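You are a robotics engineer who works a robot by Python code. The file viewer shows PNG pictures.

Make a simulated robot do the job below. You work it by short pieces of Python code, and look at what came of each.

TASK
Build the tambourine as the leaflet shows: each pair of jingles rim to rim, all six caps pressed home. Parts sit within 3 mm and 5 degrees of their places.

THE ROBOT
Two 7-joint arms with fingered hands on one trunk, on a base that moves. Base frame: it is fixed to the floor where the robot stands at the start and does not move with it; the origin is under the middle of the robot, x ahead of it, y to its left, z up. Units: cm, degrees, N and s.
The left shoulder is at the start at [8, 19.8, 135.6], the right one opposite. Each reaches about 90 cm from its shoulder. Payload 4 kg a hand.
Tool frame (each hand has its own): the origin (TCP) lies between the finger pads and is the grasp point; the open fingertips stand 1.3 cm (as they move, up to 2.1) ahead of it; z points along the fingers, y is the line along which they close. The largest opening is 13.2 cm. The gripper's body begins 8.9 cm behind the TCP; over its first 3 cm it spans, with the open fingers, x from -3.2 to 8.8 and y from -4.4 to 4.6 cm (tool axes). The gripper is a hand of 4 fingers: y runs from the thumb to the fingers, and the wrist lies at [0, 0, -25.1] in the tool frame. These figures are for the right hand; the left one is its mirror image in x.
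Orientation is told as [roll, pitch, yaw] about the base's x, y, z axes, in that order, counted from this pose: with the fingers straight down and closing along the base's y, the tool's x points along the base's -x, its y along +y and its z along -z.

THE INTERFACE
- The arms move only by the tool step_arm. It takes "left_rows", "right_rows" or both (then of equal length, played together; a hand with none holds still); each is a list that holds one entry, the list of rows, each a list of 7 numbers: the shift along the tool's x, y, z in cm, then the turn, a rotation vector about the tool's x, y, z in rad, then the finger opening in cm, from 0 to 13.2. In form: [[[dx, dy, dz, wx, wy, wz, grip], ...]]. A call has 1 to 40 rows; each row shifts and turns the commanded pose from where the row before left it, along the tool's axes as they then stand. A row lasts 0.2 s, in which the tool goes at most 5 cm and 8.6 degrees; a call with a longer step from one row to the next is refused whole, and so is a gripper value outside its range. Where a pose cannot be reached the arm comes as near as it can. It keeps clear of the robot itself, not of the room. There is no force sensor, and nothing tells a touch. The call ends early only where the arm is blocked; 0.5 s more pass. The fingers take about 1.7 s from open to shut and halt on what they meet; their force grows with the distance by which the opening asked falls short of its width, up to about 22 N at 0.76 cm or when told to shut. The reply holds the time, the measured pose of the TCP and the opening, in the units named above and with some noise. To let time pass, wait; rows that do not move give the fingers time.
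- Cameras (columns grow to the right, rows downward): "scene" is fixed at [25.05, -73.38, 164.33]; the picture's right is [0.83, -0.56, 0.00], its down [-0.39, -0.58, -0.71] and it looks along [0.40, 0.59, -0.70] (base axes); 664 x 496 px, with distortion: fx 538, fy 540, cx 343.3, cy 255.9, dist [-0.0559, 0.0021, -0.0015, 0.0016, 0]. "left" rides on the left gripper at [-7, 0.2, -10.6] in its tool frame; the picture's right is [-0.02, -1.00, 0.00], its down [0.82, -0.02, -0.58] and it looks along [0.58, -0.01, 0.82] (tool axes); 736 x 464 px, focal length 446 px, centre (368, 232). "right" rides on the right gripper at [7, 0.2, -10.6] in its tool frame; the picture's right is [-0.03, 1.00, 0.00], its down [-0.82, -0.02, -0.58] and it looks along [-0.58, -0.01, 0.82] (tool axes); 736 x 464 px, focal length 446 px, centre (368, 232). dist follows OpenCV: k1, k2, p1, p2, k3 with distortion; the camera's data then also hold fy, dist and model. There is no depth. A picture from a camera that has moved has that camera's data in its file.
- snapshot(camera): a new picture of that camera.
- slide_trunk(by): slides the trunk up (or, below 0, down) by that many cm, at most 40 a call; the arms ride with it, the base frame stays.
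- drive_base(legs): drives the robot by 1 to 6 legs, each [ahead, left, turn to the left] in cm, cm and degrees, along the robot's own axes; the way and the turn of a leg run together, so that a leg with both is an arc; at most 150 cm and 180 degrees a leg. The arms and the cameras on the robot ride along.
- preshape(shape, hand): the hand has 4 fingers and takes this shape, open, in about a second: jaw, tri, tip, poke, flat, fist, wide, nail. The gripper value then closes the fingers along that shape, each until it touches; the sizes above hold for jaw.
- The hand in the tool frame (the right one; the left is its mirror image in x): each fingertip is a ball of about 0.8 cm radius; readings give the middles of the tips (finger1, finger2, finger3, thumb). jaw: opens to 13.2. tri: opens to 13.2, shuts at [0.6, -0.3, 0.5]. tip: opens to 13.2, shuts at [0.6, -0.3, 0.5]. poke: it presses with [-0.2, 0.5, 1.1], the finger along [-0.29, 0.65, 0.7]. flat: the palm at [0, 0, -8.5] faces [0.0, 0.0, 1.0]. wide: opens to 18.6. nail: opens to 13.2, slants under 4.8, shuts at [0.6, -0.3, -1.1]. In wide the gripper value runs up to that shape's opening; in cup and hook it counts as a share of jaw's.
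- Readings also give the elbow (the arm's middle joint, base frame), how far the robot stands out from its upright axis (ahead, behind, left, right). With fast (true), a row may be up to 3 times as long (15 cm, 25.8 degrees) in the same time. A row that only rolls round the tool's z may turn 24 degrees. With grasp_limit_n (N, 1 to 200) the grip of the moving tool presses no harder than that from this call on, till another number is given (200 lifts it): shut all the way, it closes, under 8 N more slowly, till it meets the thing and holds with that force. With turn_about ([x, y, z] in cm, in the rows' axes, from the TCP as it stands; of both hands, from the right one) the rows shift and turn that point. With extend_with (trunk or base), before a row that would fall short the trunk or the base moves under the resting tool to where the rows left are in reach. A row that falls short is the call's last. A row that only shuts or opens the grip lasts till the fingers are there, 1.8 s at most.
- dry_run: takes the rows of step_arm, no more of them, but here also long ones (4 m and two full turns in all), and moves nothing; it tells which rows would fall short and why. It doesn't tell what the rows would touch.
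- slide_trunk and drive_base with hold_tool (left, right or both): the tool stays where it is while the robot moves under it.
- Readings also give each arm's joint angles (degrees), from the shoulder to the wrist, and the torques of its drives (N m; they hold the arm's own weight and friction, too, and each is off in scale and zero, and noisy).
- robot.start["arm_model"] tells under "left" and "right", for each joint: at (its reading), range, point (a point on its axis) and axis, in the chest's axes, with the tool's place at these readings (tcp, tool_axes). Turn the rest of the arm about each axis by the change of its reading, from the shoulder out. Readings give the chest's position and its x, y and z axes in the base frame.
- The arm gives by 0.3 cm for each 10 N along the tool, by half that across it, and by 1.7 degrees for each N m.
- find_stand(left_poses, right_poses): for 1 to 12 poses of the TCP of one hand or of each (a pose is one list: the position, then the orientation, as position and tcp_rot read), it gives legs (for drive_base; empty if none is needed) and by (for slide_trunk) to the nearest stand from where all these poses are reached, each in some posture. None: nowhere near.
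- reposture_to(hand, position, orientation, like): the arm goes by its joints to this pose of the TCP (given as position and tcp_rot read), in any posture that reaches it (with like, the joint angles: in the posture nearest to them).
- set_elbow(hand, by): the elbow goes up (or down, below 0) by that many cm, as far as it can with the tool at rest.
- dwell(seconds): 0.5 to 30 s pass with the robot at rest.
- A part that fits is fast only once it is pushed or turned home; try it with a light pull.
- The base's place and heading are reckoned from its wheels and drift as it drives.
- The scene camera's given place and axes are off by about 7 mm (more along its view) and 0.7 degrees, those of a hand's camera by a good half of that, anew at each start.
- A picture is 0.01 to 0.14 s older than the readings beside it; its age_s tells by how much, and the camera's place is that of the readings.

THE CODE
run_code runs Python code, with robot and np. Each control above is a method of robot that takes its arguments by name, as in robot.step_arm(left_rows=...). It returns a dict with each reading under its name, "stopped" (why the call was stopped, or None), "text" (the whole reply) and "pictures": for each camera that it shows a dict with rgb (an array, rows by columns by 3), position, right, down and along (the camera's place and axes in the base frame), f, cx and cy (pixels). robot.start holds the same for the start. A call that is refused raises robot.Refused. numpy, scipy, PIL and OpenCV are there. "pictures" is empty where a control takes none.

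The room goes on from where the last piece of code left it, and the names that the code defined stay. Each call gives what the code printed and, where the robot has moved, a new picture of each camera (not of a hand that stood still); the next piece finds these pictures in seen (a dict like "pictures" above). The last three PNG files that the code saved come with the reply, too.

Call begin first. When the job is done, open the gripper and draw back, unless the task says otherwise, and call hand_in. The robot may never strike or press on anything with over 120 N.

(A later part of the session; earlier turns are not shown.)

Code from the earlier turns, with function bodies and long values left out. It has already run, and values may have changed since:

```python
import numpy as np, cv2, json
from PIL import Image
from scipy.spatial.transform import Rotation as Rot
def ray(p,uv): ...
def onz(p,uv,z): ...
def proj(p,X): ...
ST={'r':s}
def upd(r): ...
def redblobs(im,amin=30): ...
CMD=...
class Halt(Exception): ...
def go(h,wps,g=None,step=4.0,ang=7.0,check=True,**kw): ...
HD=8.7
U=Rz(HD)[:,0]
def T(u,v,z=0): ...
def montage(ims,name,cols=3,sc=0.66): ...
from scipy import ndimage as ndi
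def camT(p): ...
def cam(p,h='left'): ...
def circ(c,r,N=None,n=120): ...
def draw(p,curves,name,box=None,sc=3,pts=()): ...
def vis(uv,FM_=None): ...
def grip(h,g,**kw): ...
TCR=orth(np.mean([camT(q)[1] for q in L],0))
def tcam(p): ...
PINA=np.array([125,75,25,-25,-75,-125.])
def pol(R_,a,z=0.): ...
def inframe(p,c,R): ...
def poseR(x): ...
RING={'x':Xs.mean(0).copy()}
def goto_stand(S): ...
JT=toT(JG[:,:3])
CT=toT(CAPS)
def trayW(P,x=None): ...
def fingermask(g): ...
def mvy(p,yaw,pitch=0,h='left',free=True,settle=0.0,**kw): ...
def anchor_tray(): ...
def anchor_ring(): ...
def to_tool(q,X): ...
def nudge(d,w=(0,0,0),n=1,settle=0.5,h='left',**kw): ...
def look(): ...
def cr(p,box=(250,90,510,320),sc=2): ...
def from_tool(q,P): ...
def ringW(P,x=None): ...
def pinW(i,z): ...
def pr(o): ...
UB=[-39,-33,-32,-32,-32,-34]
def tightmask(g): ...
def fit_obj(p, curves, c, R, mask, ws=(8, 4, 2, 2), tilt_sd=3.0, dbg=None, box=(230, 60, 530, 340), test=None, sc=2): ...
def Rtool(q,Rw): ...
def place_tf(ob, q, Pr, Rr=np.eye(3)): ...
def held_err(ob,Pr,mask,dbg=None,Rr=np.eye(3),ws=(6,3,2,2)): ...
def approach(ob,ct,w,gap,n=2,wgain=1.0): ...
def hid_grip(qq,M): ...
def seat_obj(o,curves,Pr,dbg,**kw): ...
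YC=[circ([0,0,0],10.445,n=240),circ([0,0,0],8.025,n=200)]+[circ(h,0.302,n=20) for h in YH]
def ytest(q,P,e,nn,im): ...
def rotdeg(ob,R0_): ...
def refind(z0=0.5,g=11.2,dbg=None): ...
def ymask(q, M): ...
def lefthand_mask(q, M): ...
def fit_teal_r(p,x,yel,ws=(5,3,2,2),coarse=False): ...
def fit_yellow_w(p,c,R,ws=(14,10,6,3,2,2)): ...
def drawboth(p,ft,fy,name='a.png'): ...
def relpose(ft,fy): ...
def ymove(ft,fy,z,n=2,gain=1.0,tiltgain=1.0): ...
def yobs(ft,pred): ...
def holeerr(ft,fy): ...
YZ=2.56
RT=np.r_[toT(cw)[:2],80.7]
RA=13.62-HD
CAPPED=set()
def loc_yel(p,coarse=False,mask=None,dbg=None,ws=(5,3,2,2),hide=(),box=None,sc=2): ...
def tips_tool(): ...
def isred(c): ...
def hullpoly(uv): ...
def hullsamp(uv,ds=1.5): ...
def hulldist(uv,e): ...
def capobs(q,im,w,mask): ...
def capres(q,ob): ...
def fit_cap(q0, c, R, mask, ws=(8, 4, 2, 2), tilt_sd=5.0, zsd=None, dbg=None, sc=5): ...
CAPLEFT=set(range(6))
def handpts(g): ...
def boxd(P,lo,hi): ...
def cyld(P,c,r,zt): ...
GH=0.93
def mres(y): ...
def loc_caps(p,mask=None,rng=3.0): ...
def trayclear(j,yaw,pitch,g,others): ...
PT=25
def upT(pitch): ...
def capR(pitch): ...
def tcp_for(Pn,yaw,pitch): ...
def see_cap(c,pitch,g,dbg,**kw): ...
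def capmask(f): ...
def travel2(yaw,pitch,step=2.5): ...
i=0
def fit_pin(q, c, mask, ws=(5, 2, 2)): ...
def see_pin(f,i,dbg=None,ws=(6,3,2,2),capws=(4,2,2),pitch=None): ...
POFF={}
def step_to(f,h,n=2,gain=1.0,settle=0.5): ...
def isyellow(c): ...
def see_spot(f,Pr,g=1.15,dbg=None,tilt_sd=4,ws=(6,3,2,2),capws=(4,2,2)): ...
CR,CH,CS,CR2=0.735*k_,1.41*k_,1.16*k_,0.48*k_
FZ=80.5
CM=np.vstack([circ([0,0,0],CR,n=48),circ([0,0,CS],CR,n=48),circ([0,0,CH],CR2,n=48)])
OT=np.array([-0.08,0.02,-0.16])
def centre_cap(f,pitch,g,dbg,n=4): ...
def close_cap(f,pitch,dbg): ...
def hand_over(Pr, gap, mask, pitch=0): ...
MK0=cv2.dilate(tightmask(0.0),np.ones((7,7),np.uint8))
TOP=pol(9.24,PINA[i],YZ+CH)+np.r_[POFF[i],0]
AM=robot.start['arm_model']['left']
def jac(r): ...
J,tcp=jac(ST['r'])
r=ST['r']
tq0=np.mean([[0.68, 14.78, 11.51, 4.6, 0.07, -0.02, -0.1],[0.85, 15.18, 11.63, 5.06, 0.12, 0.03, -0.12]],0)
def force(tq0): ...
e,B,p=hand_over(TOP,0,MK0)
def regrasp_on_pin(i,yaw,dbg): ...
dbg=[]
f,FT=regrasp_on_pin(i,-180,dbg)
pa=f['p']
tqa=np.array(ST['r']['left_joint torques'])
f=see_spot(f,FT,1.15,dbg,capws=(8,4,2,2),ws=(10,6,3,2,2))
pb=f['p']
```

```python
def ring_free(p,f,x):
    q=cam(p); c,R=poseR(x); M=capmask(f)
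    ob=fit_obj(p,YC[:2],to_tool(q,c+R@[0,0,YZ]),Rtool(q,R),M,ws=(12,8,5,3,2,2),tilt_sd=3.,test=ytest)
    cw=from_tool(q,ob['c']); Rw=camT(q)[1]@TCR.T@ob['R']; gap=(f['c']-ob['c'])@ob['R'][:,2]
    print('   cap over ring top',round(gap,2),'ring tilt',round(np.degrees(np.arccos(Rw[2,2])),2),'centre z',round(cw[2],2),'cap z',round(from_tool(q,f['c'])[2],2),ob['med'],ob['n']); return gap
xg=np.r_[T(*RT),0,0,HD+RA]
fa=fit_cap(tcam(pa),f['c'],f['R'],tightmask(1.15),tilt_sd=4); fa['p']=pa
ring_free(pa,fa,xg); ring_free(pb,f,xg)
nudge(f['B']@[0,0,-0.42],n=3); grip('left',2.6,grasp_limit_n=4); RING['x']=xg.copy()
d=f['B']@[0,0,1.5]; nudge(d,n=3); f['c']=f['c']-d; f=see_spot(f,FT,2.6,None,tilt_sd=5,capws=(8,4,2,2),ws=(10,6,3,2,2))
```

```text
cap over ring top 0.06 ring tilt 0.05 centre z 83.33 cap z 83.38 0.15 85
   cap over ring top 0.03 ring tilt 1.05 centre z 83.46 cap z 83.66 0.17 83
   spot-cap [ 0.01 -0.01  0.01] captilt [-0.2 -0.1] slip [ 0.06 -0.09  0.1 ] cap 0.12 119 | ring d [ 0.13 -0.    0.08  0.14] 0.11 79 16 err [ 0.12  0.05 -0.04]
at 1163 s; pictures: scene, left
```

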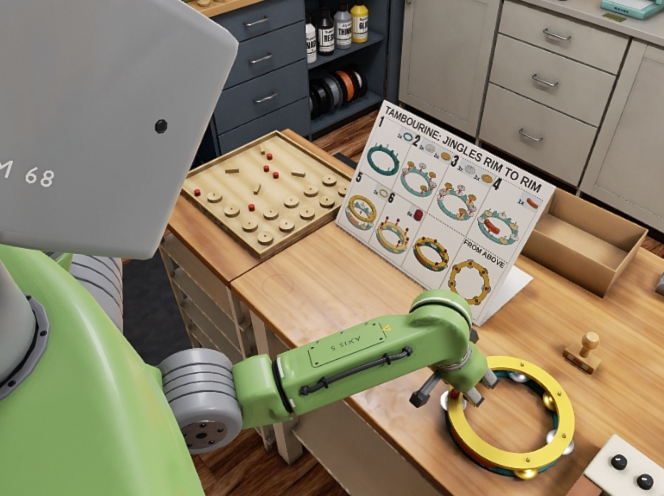

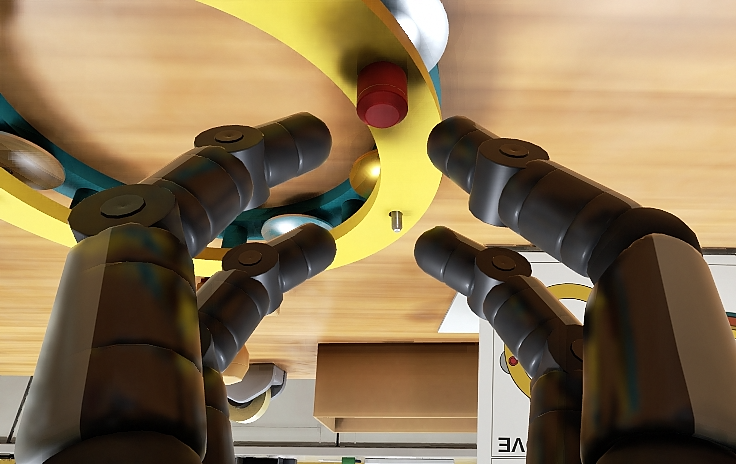

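```python
def go_tray_hover(j,ub=None):
    P=CT[j]; nudge(upT(PT)*3,n=2,settle=0)
    travel2(-180,0,step=3); grip('left',6.0,grasp_limit_n=4)
    goto_stand(T(min(-30.8,P[0]-58) if ub is None else ub,P[1]-22))
    mvy(T(min(P[0]-3,24),P[1],91),-180,0,settle=0.6); p=look(); o=loc_caps(p,fingermask(6)); print(o['d'],o['med'],o['n'],[tuple(map(float,b)) for b in o['blobs']])
    q=o['q']; cs=[trayW(circ(np.r_[JT[k][:2],81.5],1.8,n=40)) for k in range(len(JT))]+[trayW(np.r_[CT[k][:2],FZ]+CM[::4]) for k in CAPLEFT]
    draw(q,[c for c in cs if (((c-q['position'])@q['along'])>2).all()],'a.png',sc=2)
    if o['med']>0.5 or j not in o['n']: raise Halt('tray fit poor')
    anchor_tray(); print('HD',HD)
anchor_ring(); go_tray_hover(3)
```

```text
[-0.76  1.1  -0.03  0.    0.    0.06] 0.29 {2: 27, 3: 74} [(10.5, 29.6), (16.8, 16.1), (28.9, 22.7)]
HD 16.919961878026317
at 1172 s; pictures: scene, right, left, a.png
```

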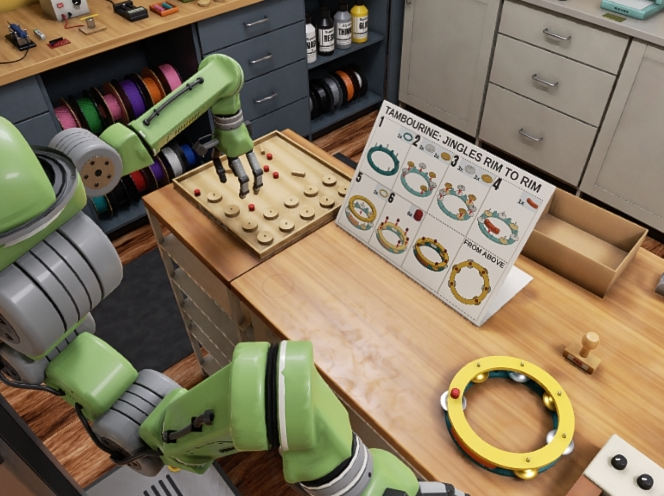

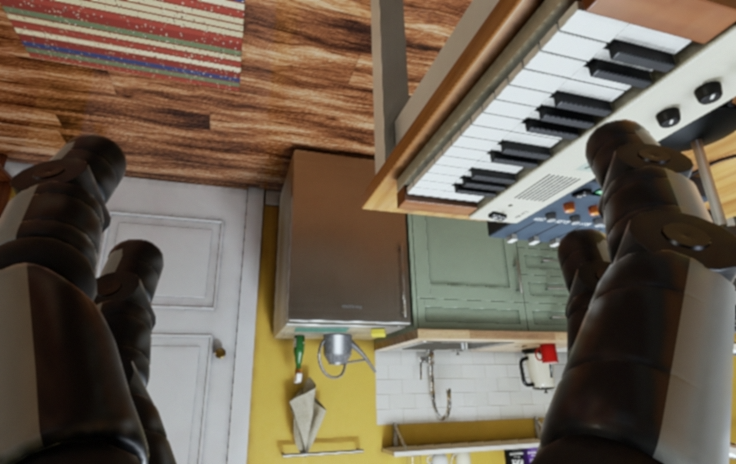

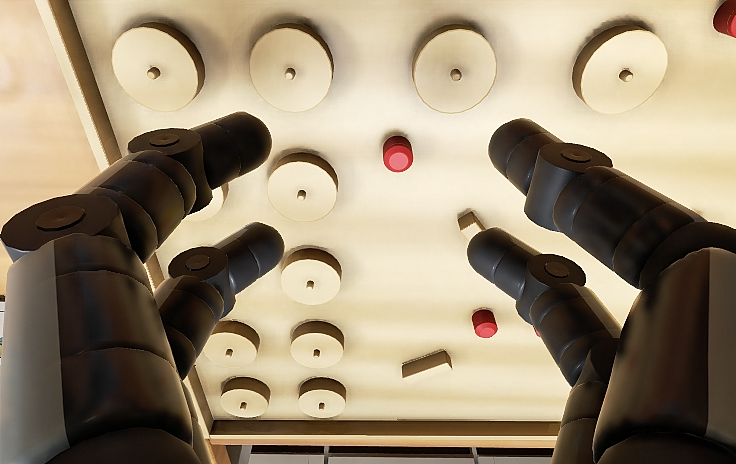

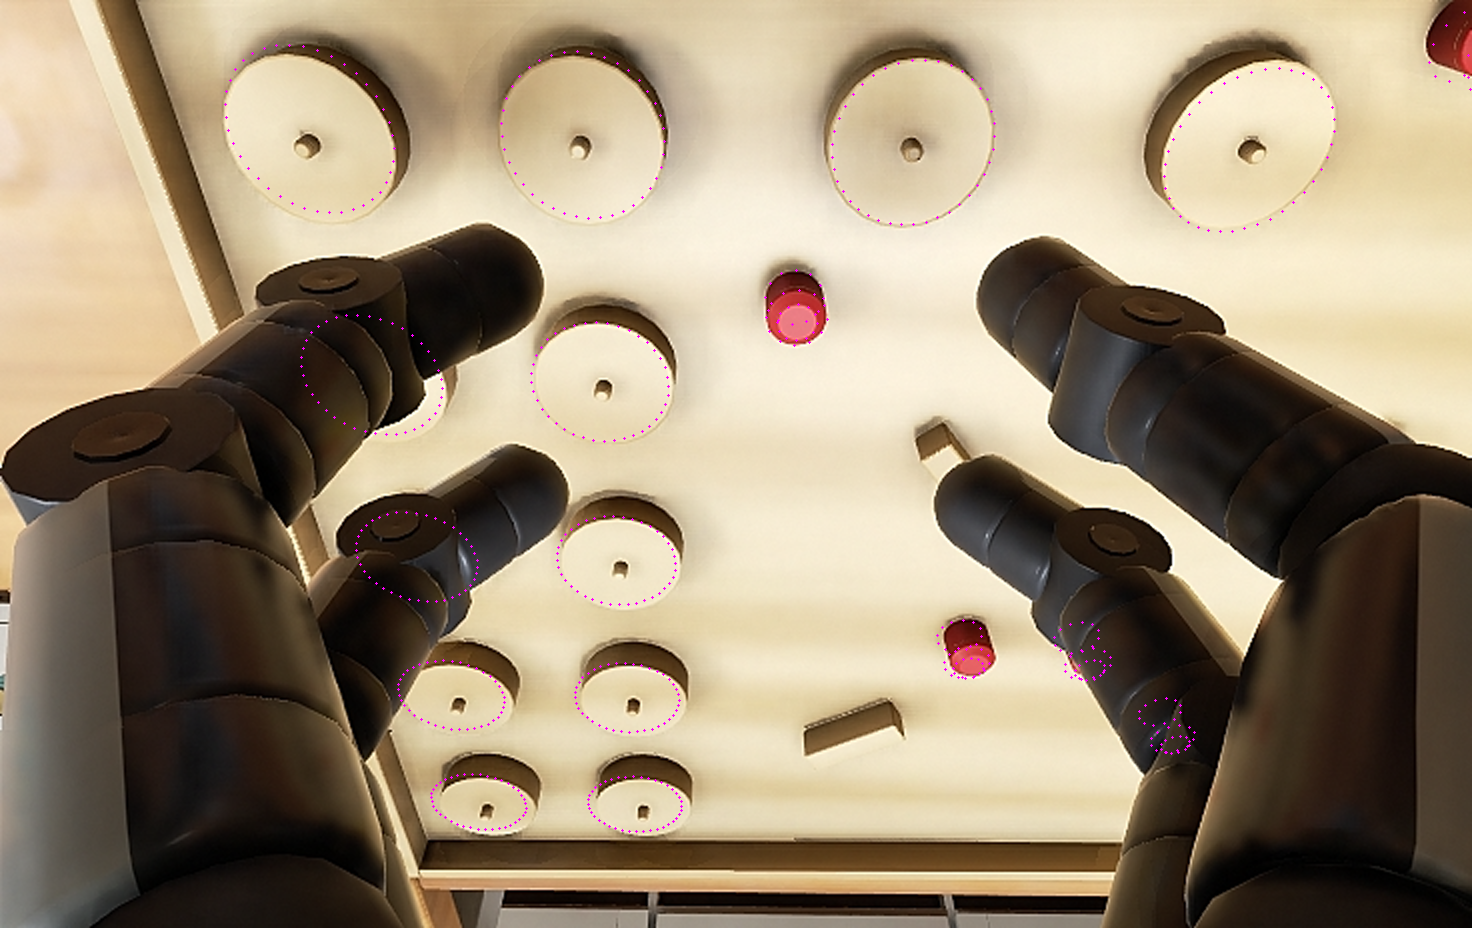

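```python
def close_cap(f,pitch,dbg):
    grip('left',1.8,grasp_limit_n=4); grip('left',0.8,grasp_limit_n=4); upd(robot.dwell(seconds=0.6)); w=ST['r']['left_grip_width']; ft=np.array(ST['r']['left_fingertips']); wn=ft[0,1]-ft[3,1]-1.6; print('  width',w,'near pair',round(wn,2))
    f=see_cap(f['c'],pitch,1.15,dbg,tilt_sd=5,ws=(6,3,2,2))
    if not 0.75<wn<1.4 or np.linalg.norm(f['tilt'])>5: raise Halt('grasp looks wrong')
    nudge(upT(pitch)*0.5,n=2); f=see_cap(f['c'],pitch,1.15,None,tilt_sd=8,ws=(6,3,2,2))
    if f['off'][2]<-0.42 or np.linalg.norm(f['tilt'])>5: raise Halt('cap did not come along')
    nudge(upT(pitch)*2.5,n=3); f=see_cap(f['c'],pitch,1.15,dbg,tilt_sd=8,ws=(4,2,2)); return f
def pick_cap(j,yaw,g=2.5,pitch=None):
    pitch=PT if pitch is None else pitch; dbg=[]
    grip('left',g,grasp_limit_n=4)
    mvy(tcp_for(trayW(np.r_[CT[j][:2],FZ+GH+3.5]),yaw,pitch),yaw,pitch,settle=0.6,step=2.5)
    p=look(); q=cam(p); c=trayW(np.r_[CT[j][:2],FZ])
    Bl=[onz(q,b,FZ+0.85) for b,a in redblobs(p['rgb'],200) if ray(q,b)[1][2]<-0.2]; Bl=[b for b in Bl if np.linalg.norm((b-c)[:2])<1.2]
    if not Bl: raise Halt('cap is not where it stood')
    f=see_cap(to_tool(q,c),pitch,g,None,tilt_sd=0.3,ws=(14,8,4,2,2))
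    for h in (1.7,0.55):
        if f['med']>0.3 or f['n']<70 or abs(from_tool(cam(f['p']),f['c'])[2]-FZ)>0.35: raise Halt('cap fit poor')
        d=capR(pitch)@(f['off']-OT+[0,0,h]); nudge(d,n=2); f=see_cap(f['c']-d,pitch,g,None,tilt_sd=0.3)
    f=centre_cap(f,pitch,g,None); ims=[cr(f['p'],(220,50,540,300),2)]
    f=close_cap(f,pitch,dbg); ims.append(cr(f['p'],(220,50,540,300),2)); montage(ims,'a.png',2,1); CAPLEFT.discard(j); return f
f=pick_cap(3,-180)
```

```text
cap off [-0.07  0.01 -3.74] tilt [ 0. -0.] med 0.09 123 25 zw 80.4 err [0.03 0.09 0.2 ]
   cap off [ 0.    0.1  -1.81] tilt [-0.  0.] med 0.12 131 23 zw 80.43 err [0.17 0.13 0.14]
   cap off [-0.04 -0.03 -0.55] tilt [0. 0.] med 0.13 133 22 zw 80.39 err [ 0.16  0.09 -0.01]
   cap off [-0.21 -0.08 -0.27] tilt [0.1 0.1] med 0.13 134 21 zw 80.51 err [-0.02  0.05  0.02]
   cap off [-0.11  0.05 -0.17] tilt [0.  0.1] med 0.14 134 21 zw 80.5 err [ 0.1   0.06 -0.05]
  width 1.26 near pair 1.13
   cap off [-0.17 -0.01 -0.19] tilt [1.9 0.8] med 0.25 68 16 zw 80.47 err [ 0.09  0.06 -0.05]
   cap off [-0.11  0.05 -0.2 ] tilt [-0.1  0.7] med 0.14 54 21 zw 80.95 err [ 0.08 -0.03  0.03]
   cap off [-0.17  0.04 -0.21] tilt [0.6 1.3] med 0.1 82 18 zw 83.37 err [ 0.1   0.09 -0.18]
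at 1186 s; pictures: scene, left, a.png
```

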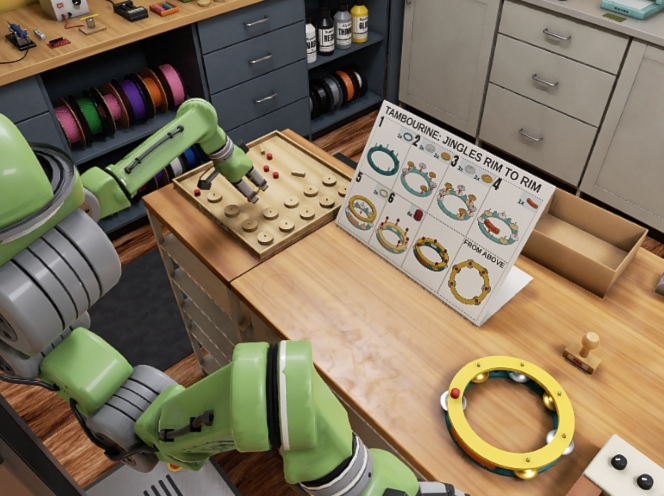

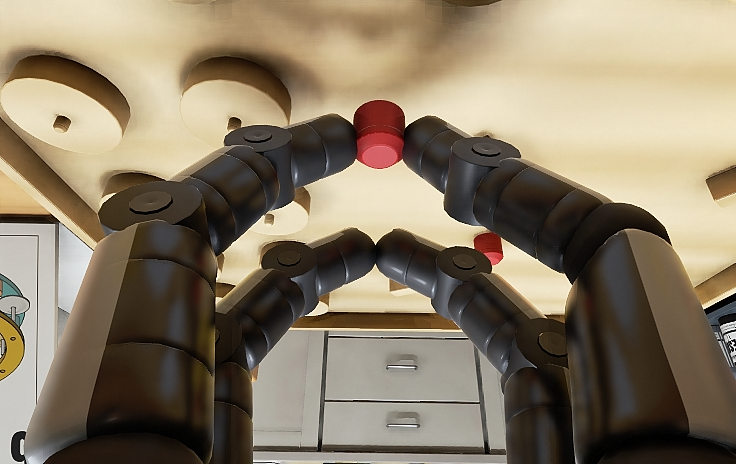

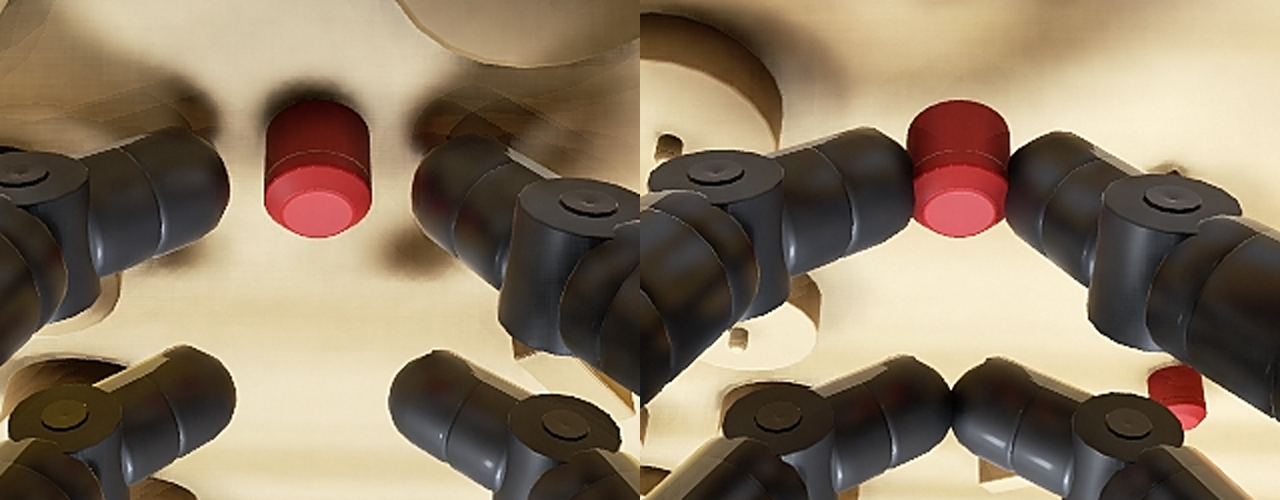

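```python
def yaw_search(p,mask,rng=4.0):
    q=cam(p); im=p['rgb'].astype(float); ny=cv2.GaussianBlur((~isyellow(im)).astype(np.float32),(0,0),1.0); rd=cv2.GaussianBlur(isred(im).astype(np.float32),(0,0),1.0); S=[]; A=np.arange(-rng,rng+.01,0.1)
    for dth in A:
        qq=inframe(q,*poseR(RING['x']+[0,0,0,0,0,dth])); s_=0
        for k in range(6):
            c=pol(9.24,PINA[k],YZ)
            if ((c-qq['position'])@qq['along'])<5: continue
            Pk=c+(np.vstack([circ([0,0,z_],0.68,n=12) for z_ in(0.1,0.6,1.1)]) if k in CAPPED else np.vstack([circ([0,0,0],0.26,n=12),circ([0,0,0.3],0.2,n=12)]))
            uv=proj(qq,Pk); uv0=proj(inframe(q,*poseR(RING['x'])),Pk); inside=lambda a:((a[:,0]>15)&(a[:,0]<720)&(a[:,1]>8)&(a[:,1]<455)).all()
            if not inside(uv0) or not vis(uv0,cv2.dilate(mask,np.ones((9,9),np.uint8))).all(): continue
            s_+=ndi.map_coordinates(rd if k in CAPPED else ny,[uv[:,1],uv[:,0]],order=1).mean()
        S.append(s_)
    S=np.array(S)
    if S.max()<0.4: return None
    w=np.clip(S-0.85*S.max(),0,None); dth=float((A*w).sum()/w.sum()); RING['x'][5]+=dth; return round(dth,2),round(float(S.max()),2)
def carry_to_pin(f,i,yaw=-180):
    travel2(-180,PT); goto_stand(T(UB[i]-2,-53))
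    mvy(tcp_for(pinW(i,3.42+GH+4.5)-(4 if i in(0,5) else 3)*U,-180,PT),-180,PT,step=2.5,settle=0.6)
    f=see_cap(f['c'],PT,1.15,None,tilt_sd=8,ws=(6,3,2,2)); M=capmask(f); dbg=[]
    if f['med']>0.3 or f['n']<40 or np.linalg.norm(f['tilt'])>5: raise Halt('cap moved in the fingers')
    pr(loc_yel(f['p'],True,M,hide=range(6))); print('  yaw',yaw_search(f['p'],M)); o=loc_yel(f['p'],False,M,dbg=dbg); pr(o); Image.fromarray(dbg[0]).save('a.png')
    if o['med']>0.3 or o['n']<70: raise Halt('ring fit poor')
    anchor_ring(); print('HD',HD); return f
def line_up(f,i,yaw=-180):
    d2=[]; mvy(tcp_for(pinW(i,3.42+GH+0.16+2.0),yaw,PT),yaw,PT,step=1.5,settle=0.6)
    f=see_pin(f,i,d2); step_to(f,1.1); f=see_pin(f,i,d2); montage(d2,'b.png',2,1); return f
i=1; f=carry_to_pin(f,i); f=line_up(f,i)
```

```text
cap off [-0.19  0.04 -0.23] tilt [0.5 1. ] med 0.14 83 18 zw 88.37 err [-0.01 -0.    0.07]
{'d': array([ 0.63, -0.35, -0.07, -0.  , -0.  , -0.  ]), 'med': 0.12, 'n': 87, 'nh': 0}
  yaw None
{'d': array([ 0.01,  0.  , -0.01,  0.  ,  0.  ,  0.56]), 'med': 0.15, 'n': 122, 'nh': 33}
HD 17.477772698402166
   pin-cap [ 0.12 -0.21 -1.73] captilt [0.  1.5] slip [-0. -0. -0.] cap 0.12 78 | ring d [0.06 0.01 0.08 0.08] 0.16 111 33 | pin [0.   0.04] 43 err [ 0.02 -0.08 -0.07]
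   pin-cap [-0.09  0.06 -1.11] captilt [0.3 1. ] slip [0.01 0.   0.  ] cap 0.11 79 | ring d [-0.17 -0.12 -0.04 -0.1 ] 0.15 95 32 | pin [0.02 0.04] 37 err [-0.03 -0.05 -0.04]
at 1197 s; pictures: scene, right, left, a.png, b.png
```

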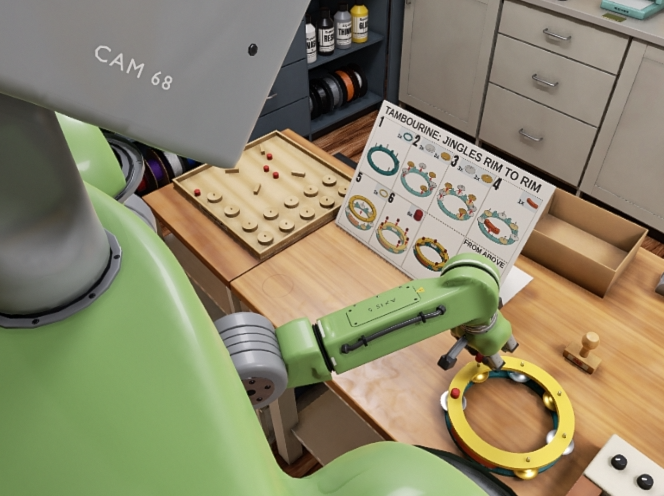

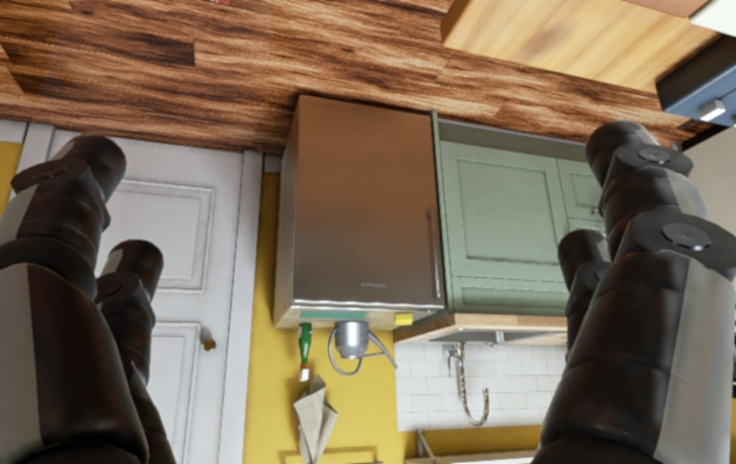

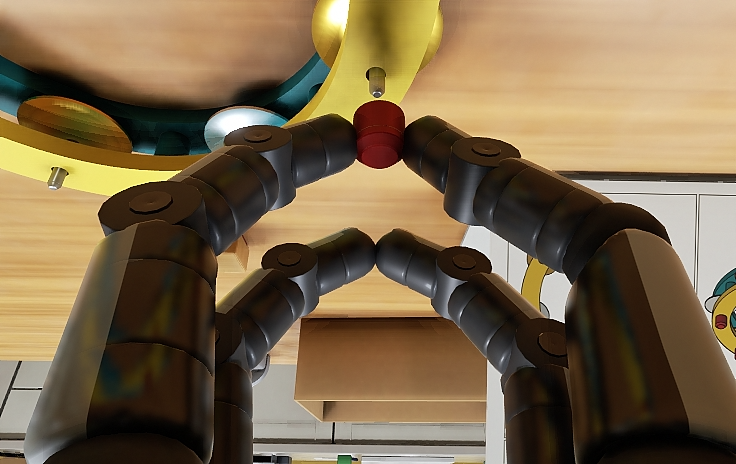

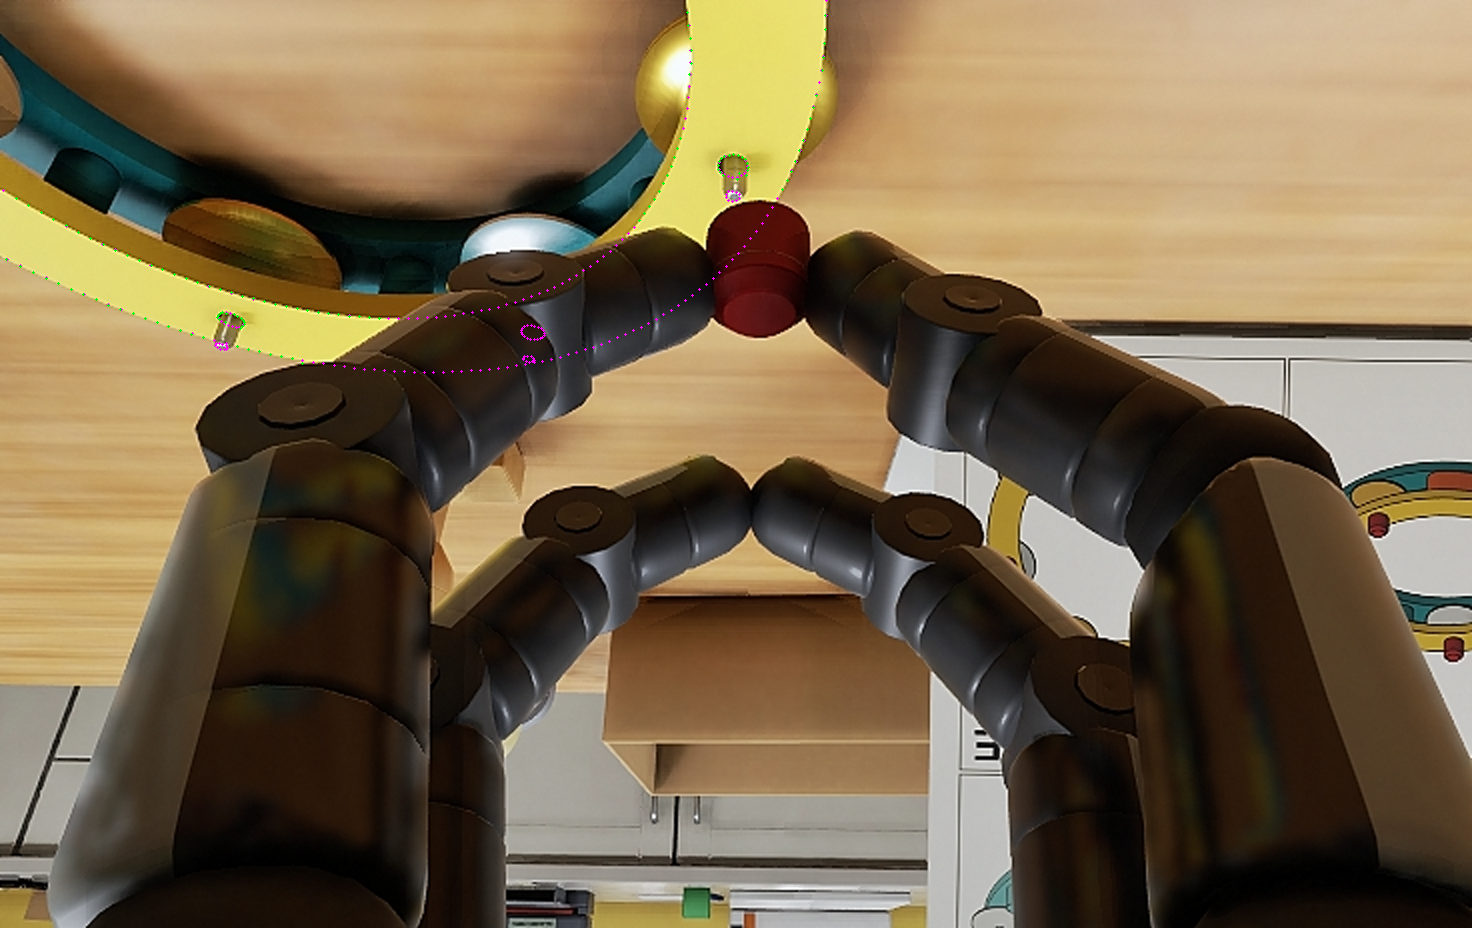

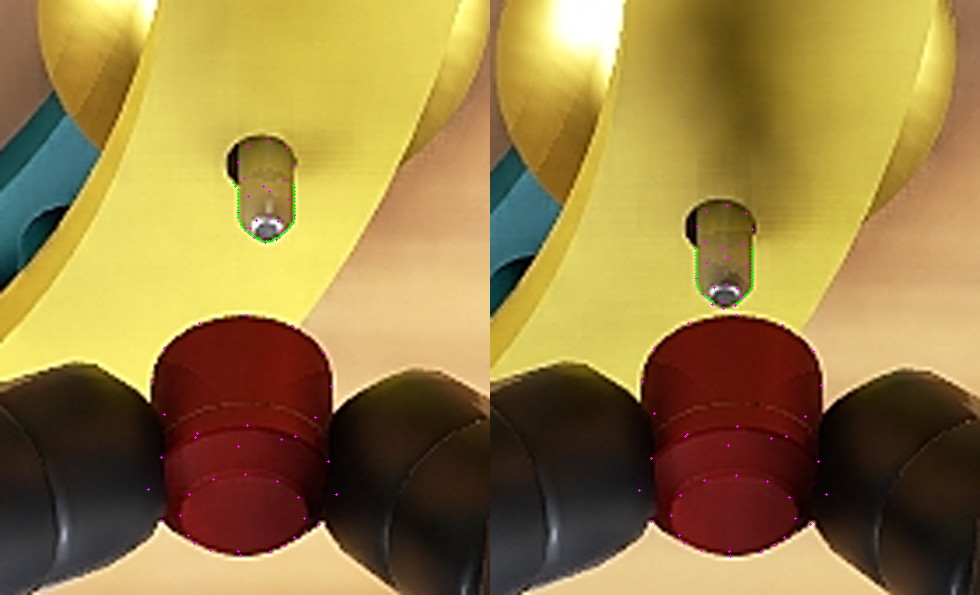

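```python
def okfit(f):
    if f['med']>0.35 or f['n']<40 or f['o']['med']>0.35 or f['o']['n']<40: raise Halt('fit poor')
def insert(f,i):
    d2=[]
    step_to(f,0.5); f=see_pin(f,i,d2); okfit(f)
    for attempt in range(3):
        step_to(f,0.15,gain=0.8); f=see_pin(f,i,d2); okfit(f)
        for k in range(3):
            if np.linalg.norm(f['e'][:2])<0.08: break
            step_to(f,0.13,gain=0.7); f=see_pin(f,i,d2); okfit(f)
        t0=f['tilt'].copy(); c0=f['c'].copy()
        step_to(f,-0.17,gain=0.7); f=see_pin(f,i,d2); okfit(f)
        if np.linalg.norm(f['c']-c0)<0.16 and np.linalg.norm(f['tilt']-t0)<4:
            step_to(f,-0.45,gain=0.7); f=see_pin(f,i,d2); okfit(f)
            if f['e'][2]>0.28 and np.linalg.norm(f['e'][:2])<0.16 and np.linalg.norm(f['tilt'])<7: break
        print('  not in; back up'); nudge(f['B']@[0,0,0.7],n=2); f=see_pin(f,i,d2,capws=(8,4,2,2)); okfit(f)
        if np.linalg.norm(f['tilt'])>4: montage(d2[-3:],'a.png',3,1); raise Halt('cap stays tilted')
    else:
        montage(d2[-3:],'a.png',3,1); raise Halt('no luck')
    step_to(f,-0.62,gain=0.5); f=see_pin(f,i,d2); montage(d2[-3:],'a.png',3,1)
    if f['e'][2]<0.45: raise Halt('not deep enough')
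    grip('left',2.6,grasp_limit_n=4); upd(robot.dwell(seconds=0.5)); CAPPED.add(i)
    FT=pol(9.24,PINA[i],YZ); dbg=[]
    f=see_spot(f,FT,2.6,dbg,tilt_sd=5,capws=(12,8,4,2,2))
    d=f['B']@[0,0,1.3]; nudge(d,n=3); f['c']=f['c']-d; f=see_spot(f,FT,2.6,dbg,tilt_sd=5,capws=(8,4,2,2)); montage(dbg,'b.png',2,1)
    return f
f=insert(f,i)
```

```text
pin-cap [-0.07  0.15 -0.56] captilt [0.2 1.1] slip [ 0.01 -0.    0.  ] cap 0.11 76 | ring d [0.23 0.09 0.01 0.4 ] 0.24 65 27 | pin None 1 err [-0.04  0.03 -0.07]
   pin-cap [ 0.01 -0.05 -0.05] captilt [0.3 1.9] slip [0.01 0.   0.01] cap 0.12 80 | ring d [-0.11  0.02  0.07 -0.35] 0.19 57 16 | pin None 0 err [-0.16  0.05 -0.15]
   pin-cap [0.06 0.01 0.19] captilt [0.  1.9] slip [ 0.01 -0.    0.01] cap 0.15 77 | ring d [-0.04  0.07  0.1  -0.13] 0.18 52 18 | pin None 0 err [ 0.09  0.16 -0.14]
   pin-cap [-0.02  0.05  0.48] captilt [0.7 1.8] slip [-0.01  0.01 -0.  ] cap 0.11 83 | ring d [ 0.01 -0.13 -0.12  0.02] 0.14 56 19 | pin None 0 err [ 0.01  0.14 -0.14]
   pin-cap [ 0.   -0.01  0.58] captilt [0.3 2.9] slip [-0.04 -0.01 -0.01] cap 0.1 81 | ring d [-0.02  0.09  0.05  0.04] 0.16 57 18 | pin None 0 err [-0.02  0.19 -0.02]
   spot-cap [0.04 0.06 0.01] captilt [-0.   0.4] slip [-0.03 -0.04 -0.3 ] cap 0.13 125 | ring d [ 0.    0.01 -0.01 -0.02] 0.18 57 19 err [-0.02  0.18 -0.02]
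   spot-cap [0.06 0.07 0.05] captilt [-0.1 -0.4] slip [ 0.04 -0.03  0.  ] cap 0.13 109 | ring d [ 0.02  0.05 -0.03 -0.01] 0.19 64 18 err [-0.04  0.15 -0.16]
at 1207 s; pictures: scene, left, a.png, b.png
```

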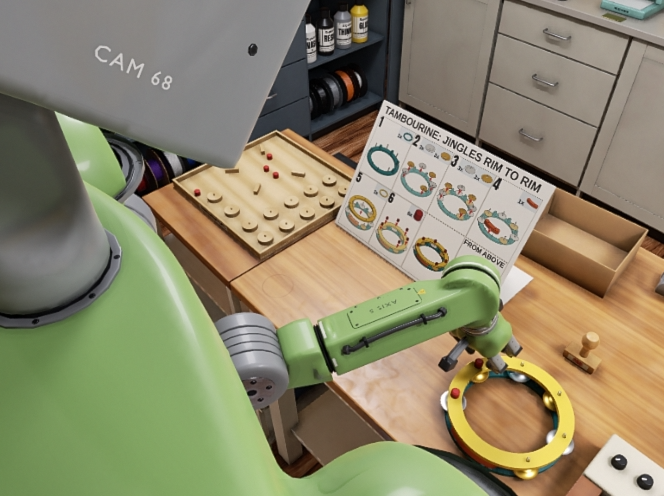

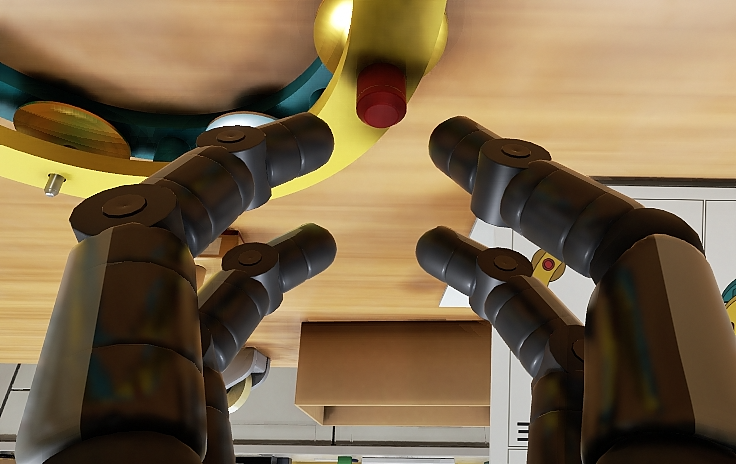

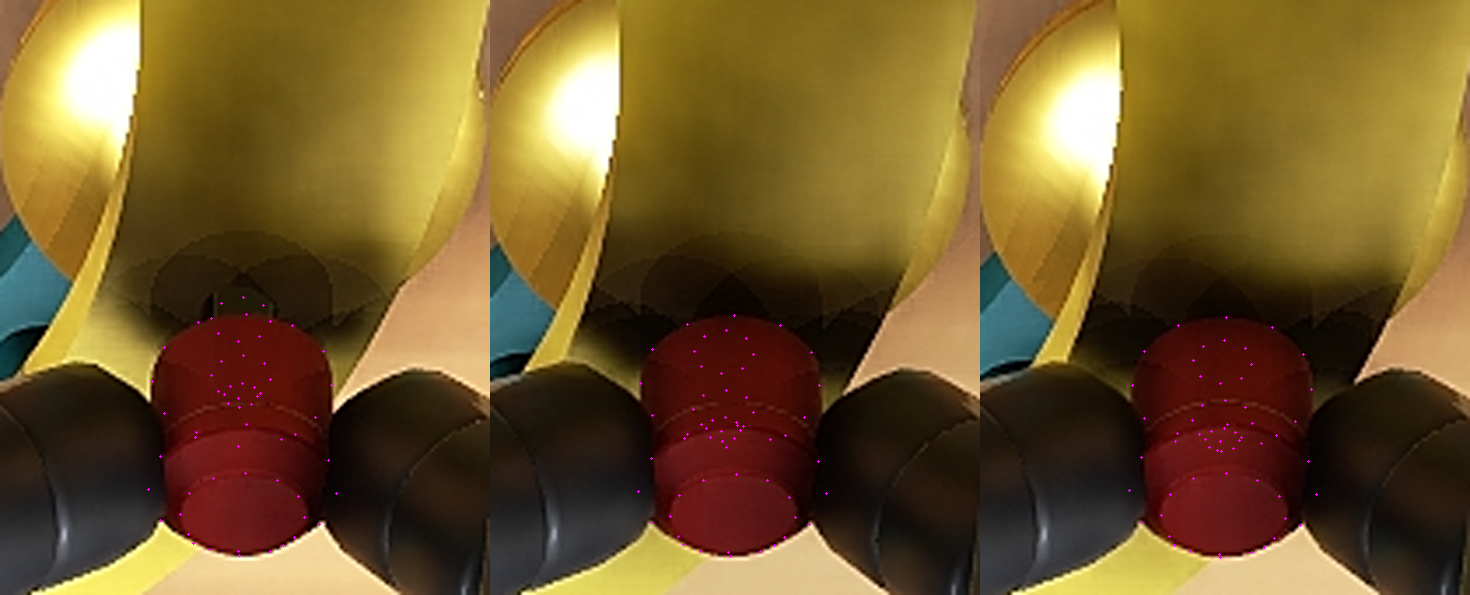

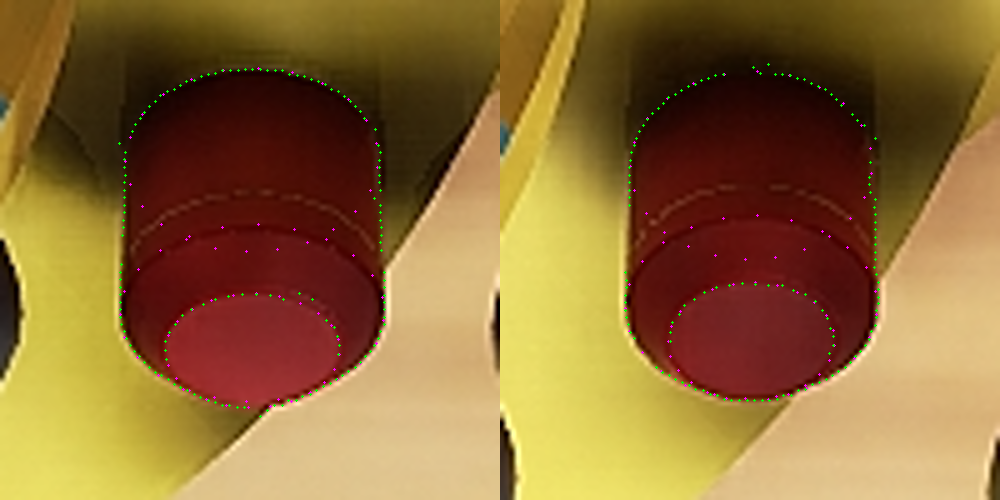

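```python
def press_cap(i,yaw=-180,depth=1.3):
    TOP=pol(9.24,PINA[i],YZ+CH)+np.r_[POFF.get(i,np.zeros(2)),0]
    go('left',[(CMD['left'][0]+[0,0,1.5],None)],step=1.0)
    mvy(tcp_for(ringW(TOP)+[0,0,0.85+1.6],yaw,0),yaw,0,step=2)
    grip('left',0,grasp_limit_n=200); upd(robot.dwell(seconds=0.5))
    e,B,p=hand_over(TOP,0,MK0); t1=np.array(ST['r']['left_joint torques'])
    nudge(B@(e+[0,0,0.4]),n=2); e,B,p=hand_over(TOP,0,MK0); tq0=(t1+np.array(ST['r']['left_joint torques']))/2; ims=[cr(p,(280,30,480,230),2.4)]
    if np.linalg.norm(e[:2])>0.3 or abs(e[2]+0.4)>0.3: raise Halt('not over the cap')
    nudge(B@(e+[0,0,-0.3]),n=2); e,B,p=hand_over(TOP,0,MK0); print('   F',force(tq0))
    if np.linalg.norm(e[:2])>0.25: raise Halt('off the cap top')
    nudge(B@[0,0,-(depth-0.35)],n=3,settle=1.2); e,B,p=hand_over(TOP,0,MK0); F=force(tq0); print('   F',F); ims.append(cr(p,(280,30,480,230),2.4))
    nudge(B@[0,0,depth+1.6],n=4); grip('left',2.6,grasp_limit_n=4); return ims
def pull_test(i,yaw=-180,lift=0.5):
    f,FT=regrasp_on_pin(i,yaw,None); xg=RING['x'].copy()
    grip('left',1.8,grasp_limit_n=4); grip('left',0.8,grasp_limit_n=4); upd(robot.dwell(seconds=0.6))
    f=see_spot(f,FT,1.15,None,capws=(6,3,2,2)); pa=f['p']; xg=RING['x'].copy(); ring_free(pa,f,xg); tqa=np.array(ST['r']['left_joint torques']); za=f['c']@f['B'][:,2]
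    nudge(f['B']@[0,0,lift],n=3); pb=look(); fb=fit_cap(tcam(pb),f['c'],f['R'],tightmask(1.15),tilt_sd=4,ws=(8,4,2,2)); fb['p']=pb
    gap=ring_free(pb,fb,xg); print('   pull F',force(tqa),'slip in fingers',round(fb['c']@f['B'][:,2]-za,2))
    nudge(f['B']@[0,0,-lift+0.03],n=3); grip('left',2.6,grasp_limit_n=4)
    d=f['B']@[0,0,1.5]; nudge(d,n=3); f['c']=f['c']-d; f=see_spot(f,FT,2.6,None,tilt_sd=5,capws=(10,6,3,2,2),ws=(10,6,3,2,2))
    montage([cr(pa,(0,0,520,300),1.4),cr(pb,(0,0,520,300),1.4)],'b.png',2,1); return gap
ims=press_cap(i); montage(ims,'a.png',2,1); gap=pull_test(i)
```

```text
top-tips [-0.1   0.25 -1.45] ring d [-0.04 -0.05  0.02  0.04] 0.15 72 16 err [-0.05  0.17 -0.1 ] tq [0.85, 16.4, 11.49, 4.82, 0.06, -0.01, -0.11]
   top-tips [ 0.03 -0.06 -0.26] ring d [ 0.1  -0.04  0.1   0.1 ] 0.18 65 17 err [ 0.11  0.14 -0.26] tq [0.88, 16.24, 12.03, 4.89, 0.13, -0.06, -0.13]
   top-tips [ 0.03 -0.07 -0.09] ring d [-0.15  0.04 -0.01 -0.03] 0.14 64 17 err [-0.06  0.04  0.08] tq [0.82, 14.22, 9.16, 3.21, -0.07, 0.19, -0.11]
   F [-1.4  0.   6.1]
   top-tips [ 0.04 -0.1  -0.08] ring d [-0.04 -0.05 -0.12 -0.08] 0.19 64 17 err [0.07 0.   1.04] tq [1.47, 6.99, 2.59, -0.37, -0.5, 0.65, -0.09]
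   F [-4.5 -0.2 22.1]
   cap off [-0.38  0.05 -1.68] tilt [-0.2 -0.3] med 0.17 108 22 zw 83.35 err [-0.08  0.08 -0.11]
   spot-cap [-0.02  0.03 -0.01] captilt [-0.4 -0.5] slip [-0.01 -0.   -0.01] cap 0.14 101 | ring d [ 0.17  0.05  0.06 -0.09] 0.16 61 17 err [-0.08  0.08 -0.11]
   cap off [-0.38  0.05 -1.68] tilt [-0.2 -0.3] med 0.15 104 21 zw 83.35 err [-0.08  0.08 -0.11]
   cap off [-0.03  0.01 -0.68] tilt [-0.  0.] med 0.13 125 22 zw 83.36 err [-0.04  0.05 -0.25]
   cap off [-0.08 -0.04 -0.19] tilt [-0.1  0. ] med 0.16 134 20 zw 83.34 err [ 0.02 -0.04 -0.1 ]
   spot-cap [-0.05  0.01 -0.08] captilt [-0.1  2.9] slip [0.03 0.04 0.06] cap 0.26 80 | ring d [-0.15  0.03 -0.02  0.02] 0.15 59 18 err [ 0.01 -0.01 -0.1 ]
   cap over ring top 0.07 ring tilt 0.1 centre z 83.31 cap z 83.39 0.09 44
   cap over ring top 0.05 ring tilt 1.22 centre z 83.38 cap z 83.62 0.08 42
   pull F [ 0.1 -1.5 -2.1] slip in fingers -0.11
   spot-cap [-0.04  0.03  0.03] captilt [-0.  -0.1] slip [-0.   -0.02 -0.14] cap 0.17 116 | ring d [ 0.07 -0.08 -0.01 -0.44] 0.19 56 12 err [ 0.1  0.1 -0. ]
at 1231 s; pictures: scene, a.png, b.png
```

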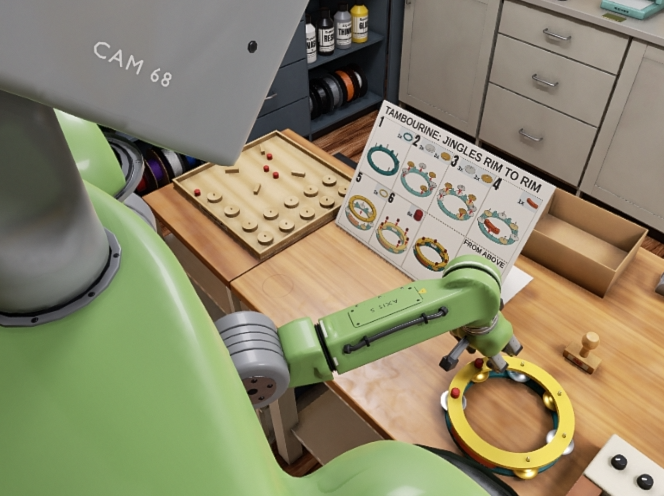

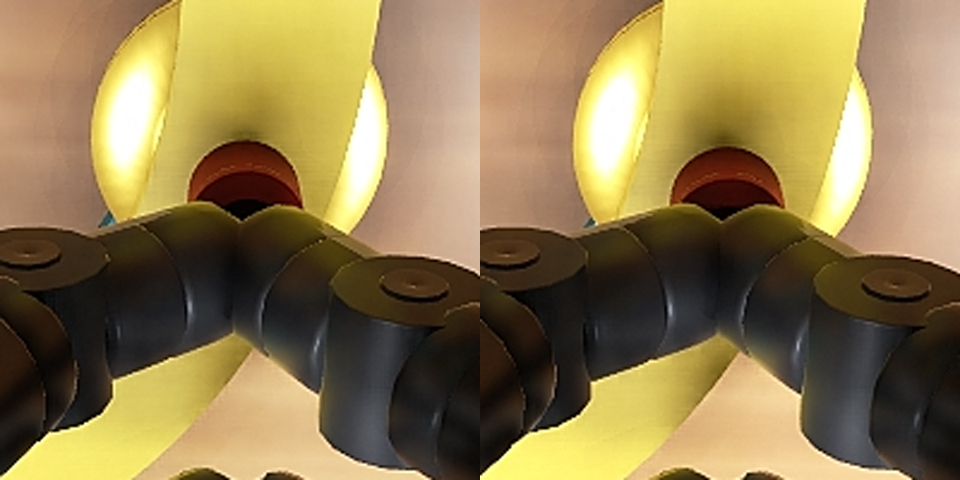

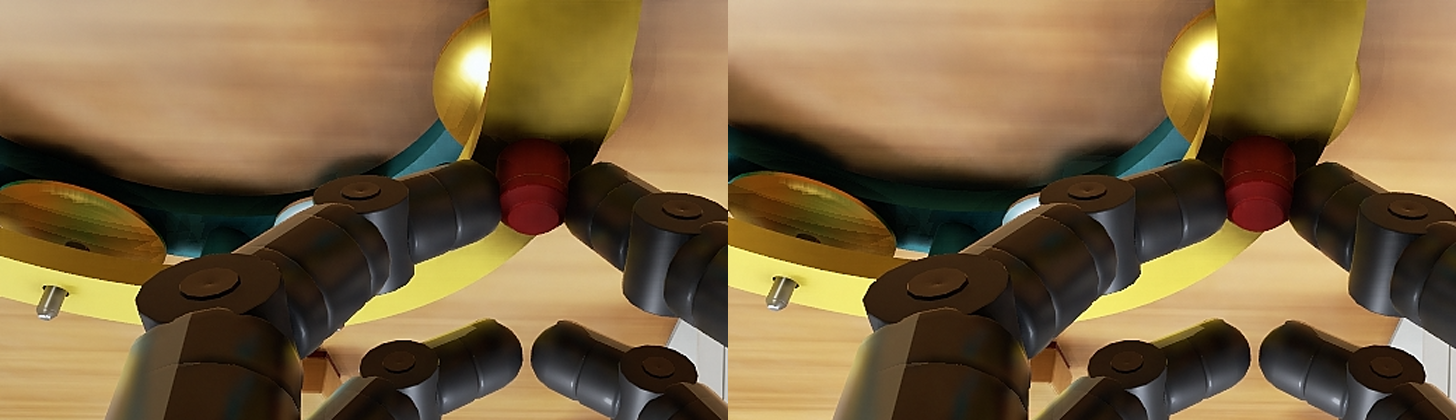

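```python
anchor_ring(); go_tray_hover(5)
GH0=GH; GH=1.04
for pt in (18,21,25): print(pt,[(y,)+trayclear(5,y,pt,2.5,[]) for y in (-190,-185,-180,-175,-170)])
for j,oth in ((2,[1,0]),(1,[0,2]),(1,[0]),(0,[]),(0,[1])):
    L=[(y,)+trayclear(j,y,25,2.5,oth) for y in range(-275,-110,5)]; print(j,oth,sorted(L,key=lambda a:-a[1])[:7])
GH=GH0
```

```text
[-1.35  1.17 -0.09  0.    0.   -0.01] 0.3 {0: 51, 1: 53, 2: 54} [(10.0, 30.0), (29.0, 26.7), (29.2, 22.7), (32.8, 30.6)]
Traceback (most recent call last):
  File "code152", line 1, in <module>
    anchor_ring(); go_tray_hover(5)
                   ~~~~~~~~~~~~~^^^
  File "code147", line 8, in go_tray_hover
    if o['med']>0.5 or j not in o['n']: raise Halt('tray fit poor')
                                        ^^^^^^^^^^^^^^^^^^^^^^^^^^^
Halt: tray fit poor
at 1241 s; pictures: scene, right, left, a.png
```

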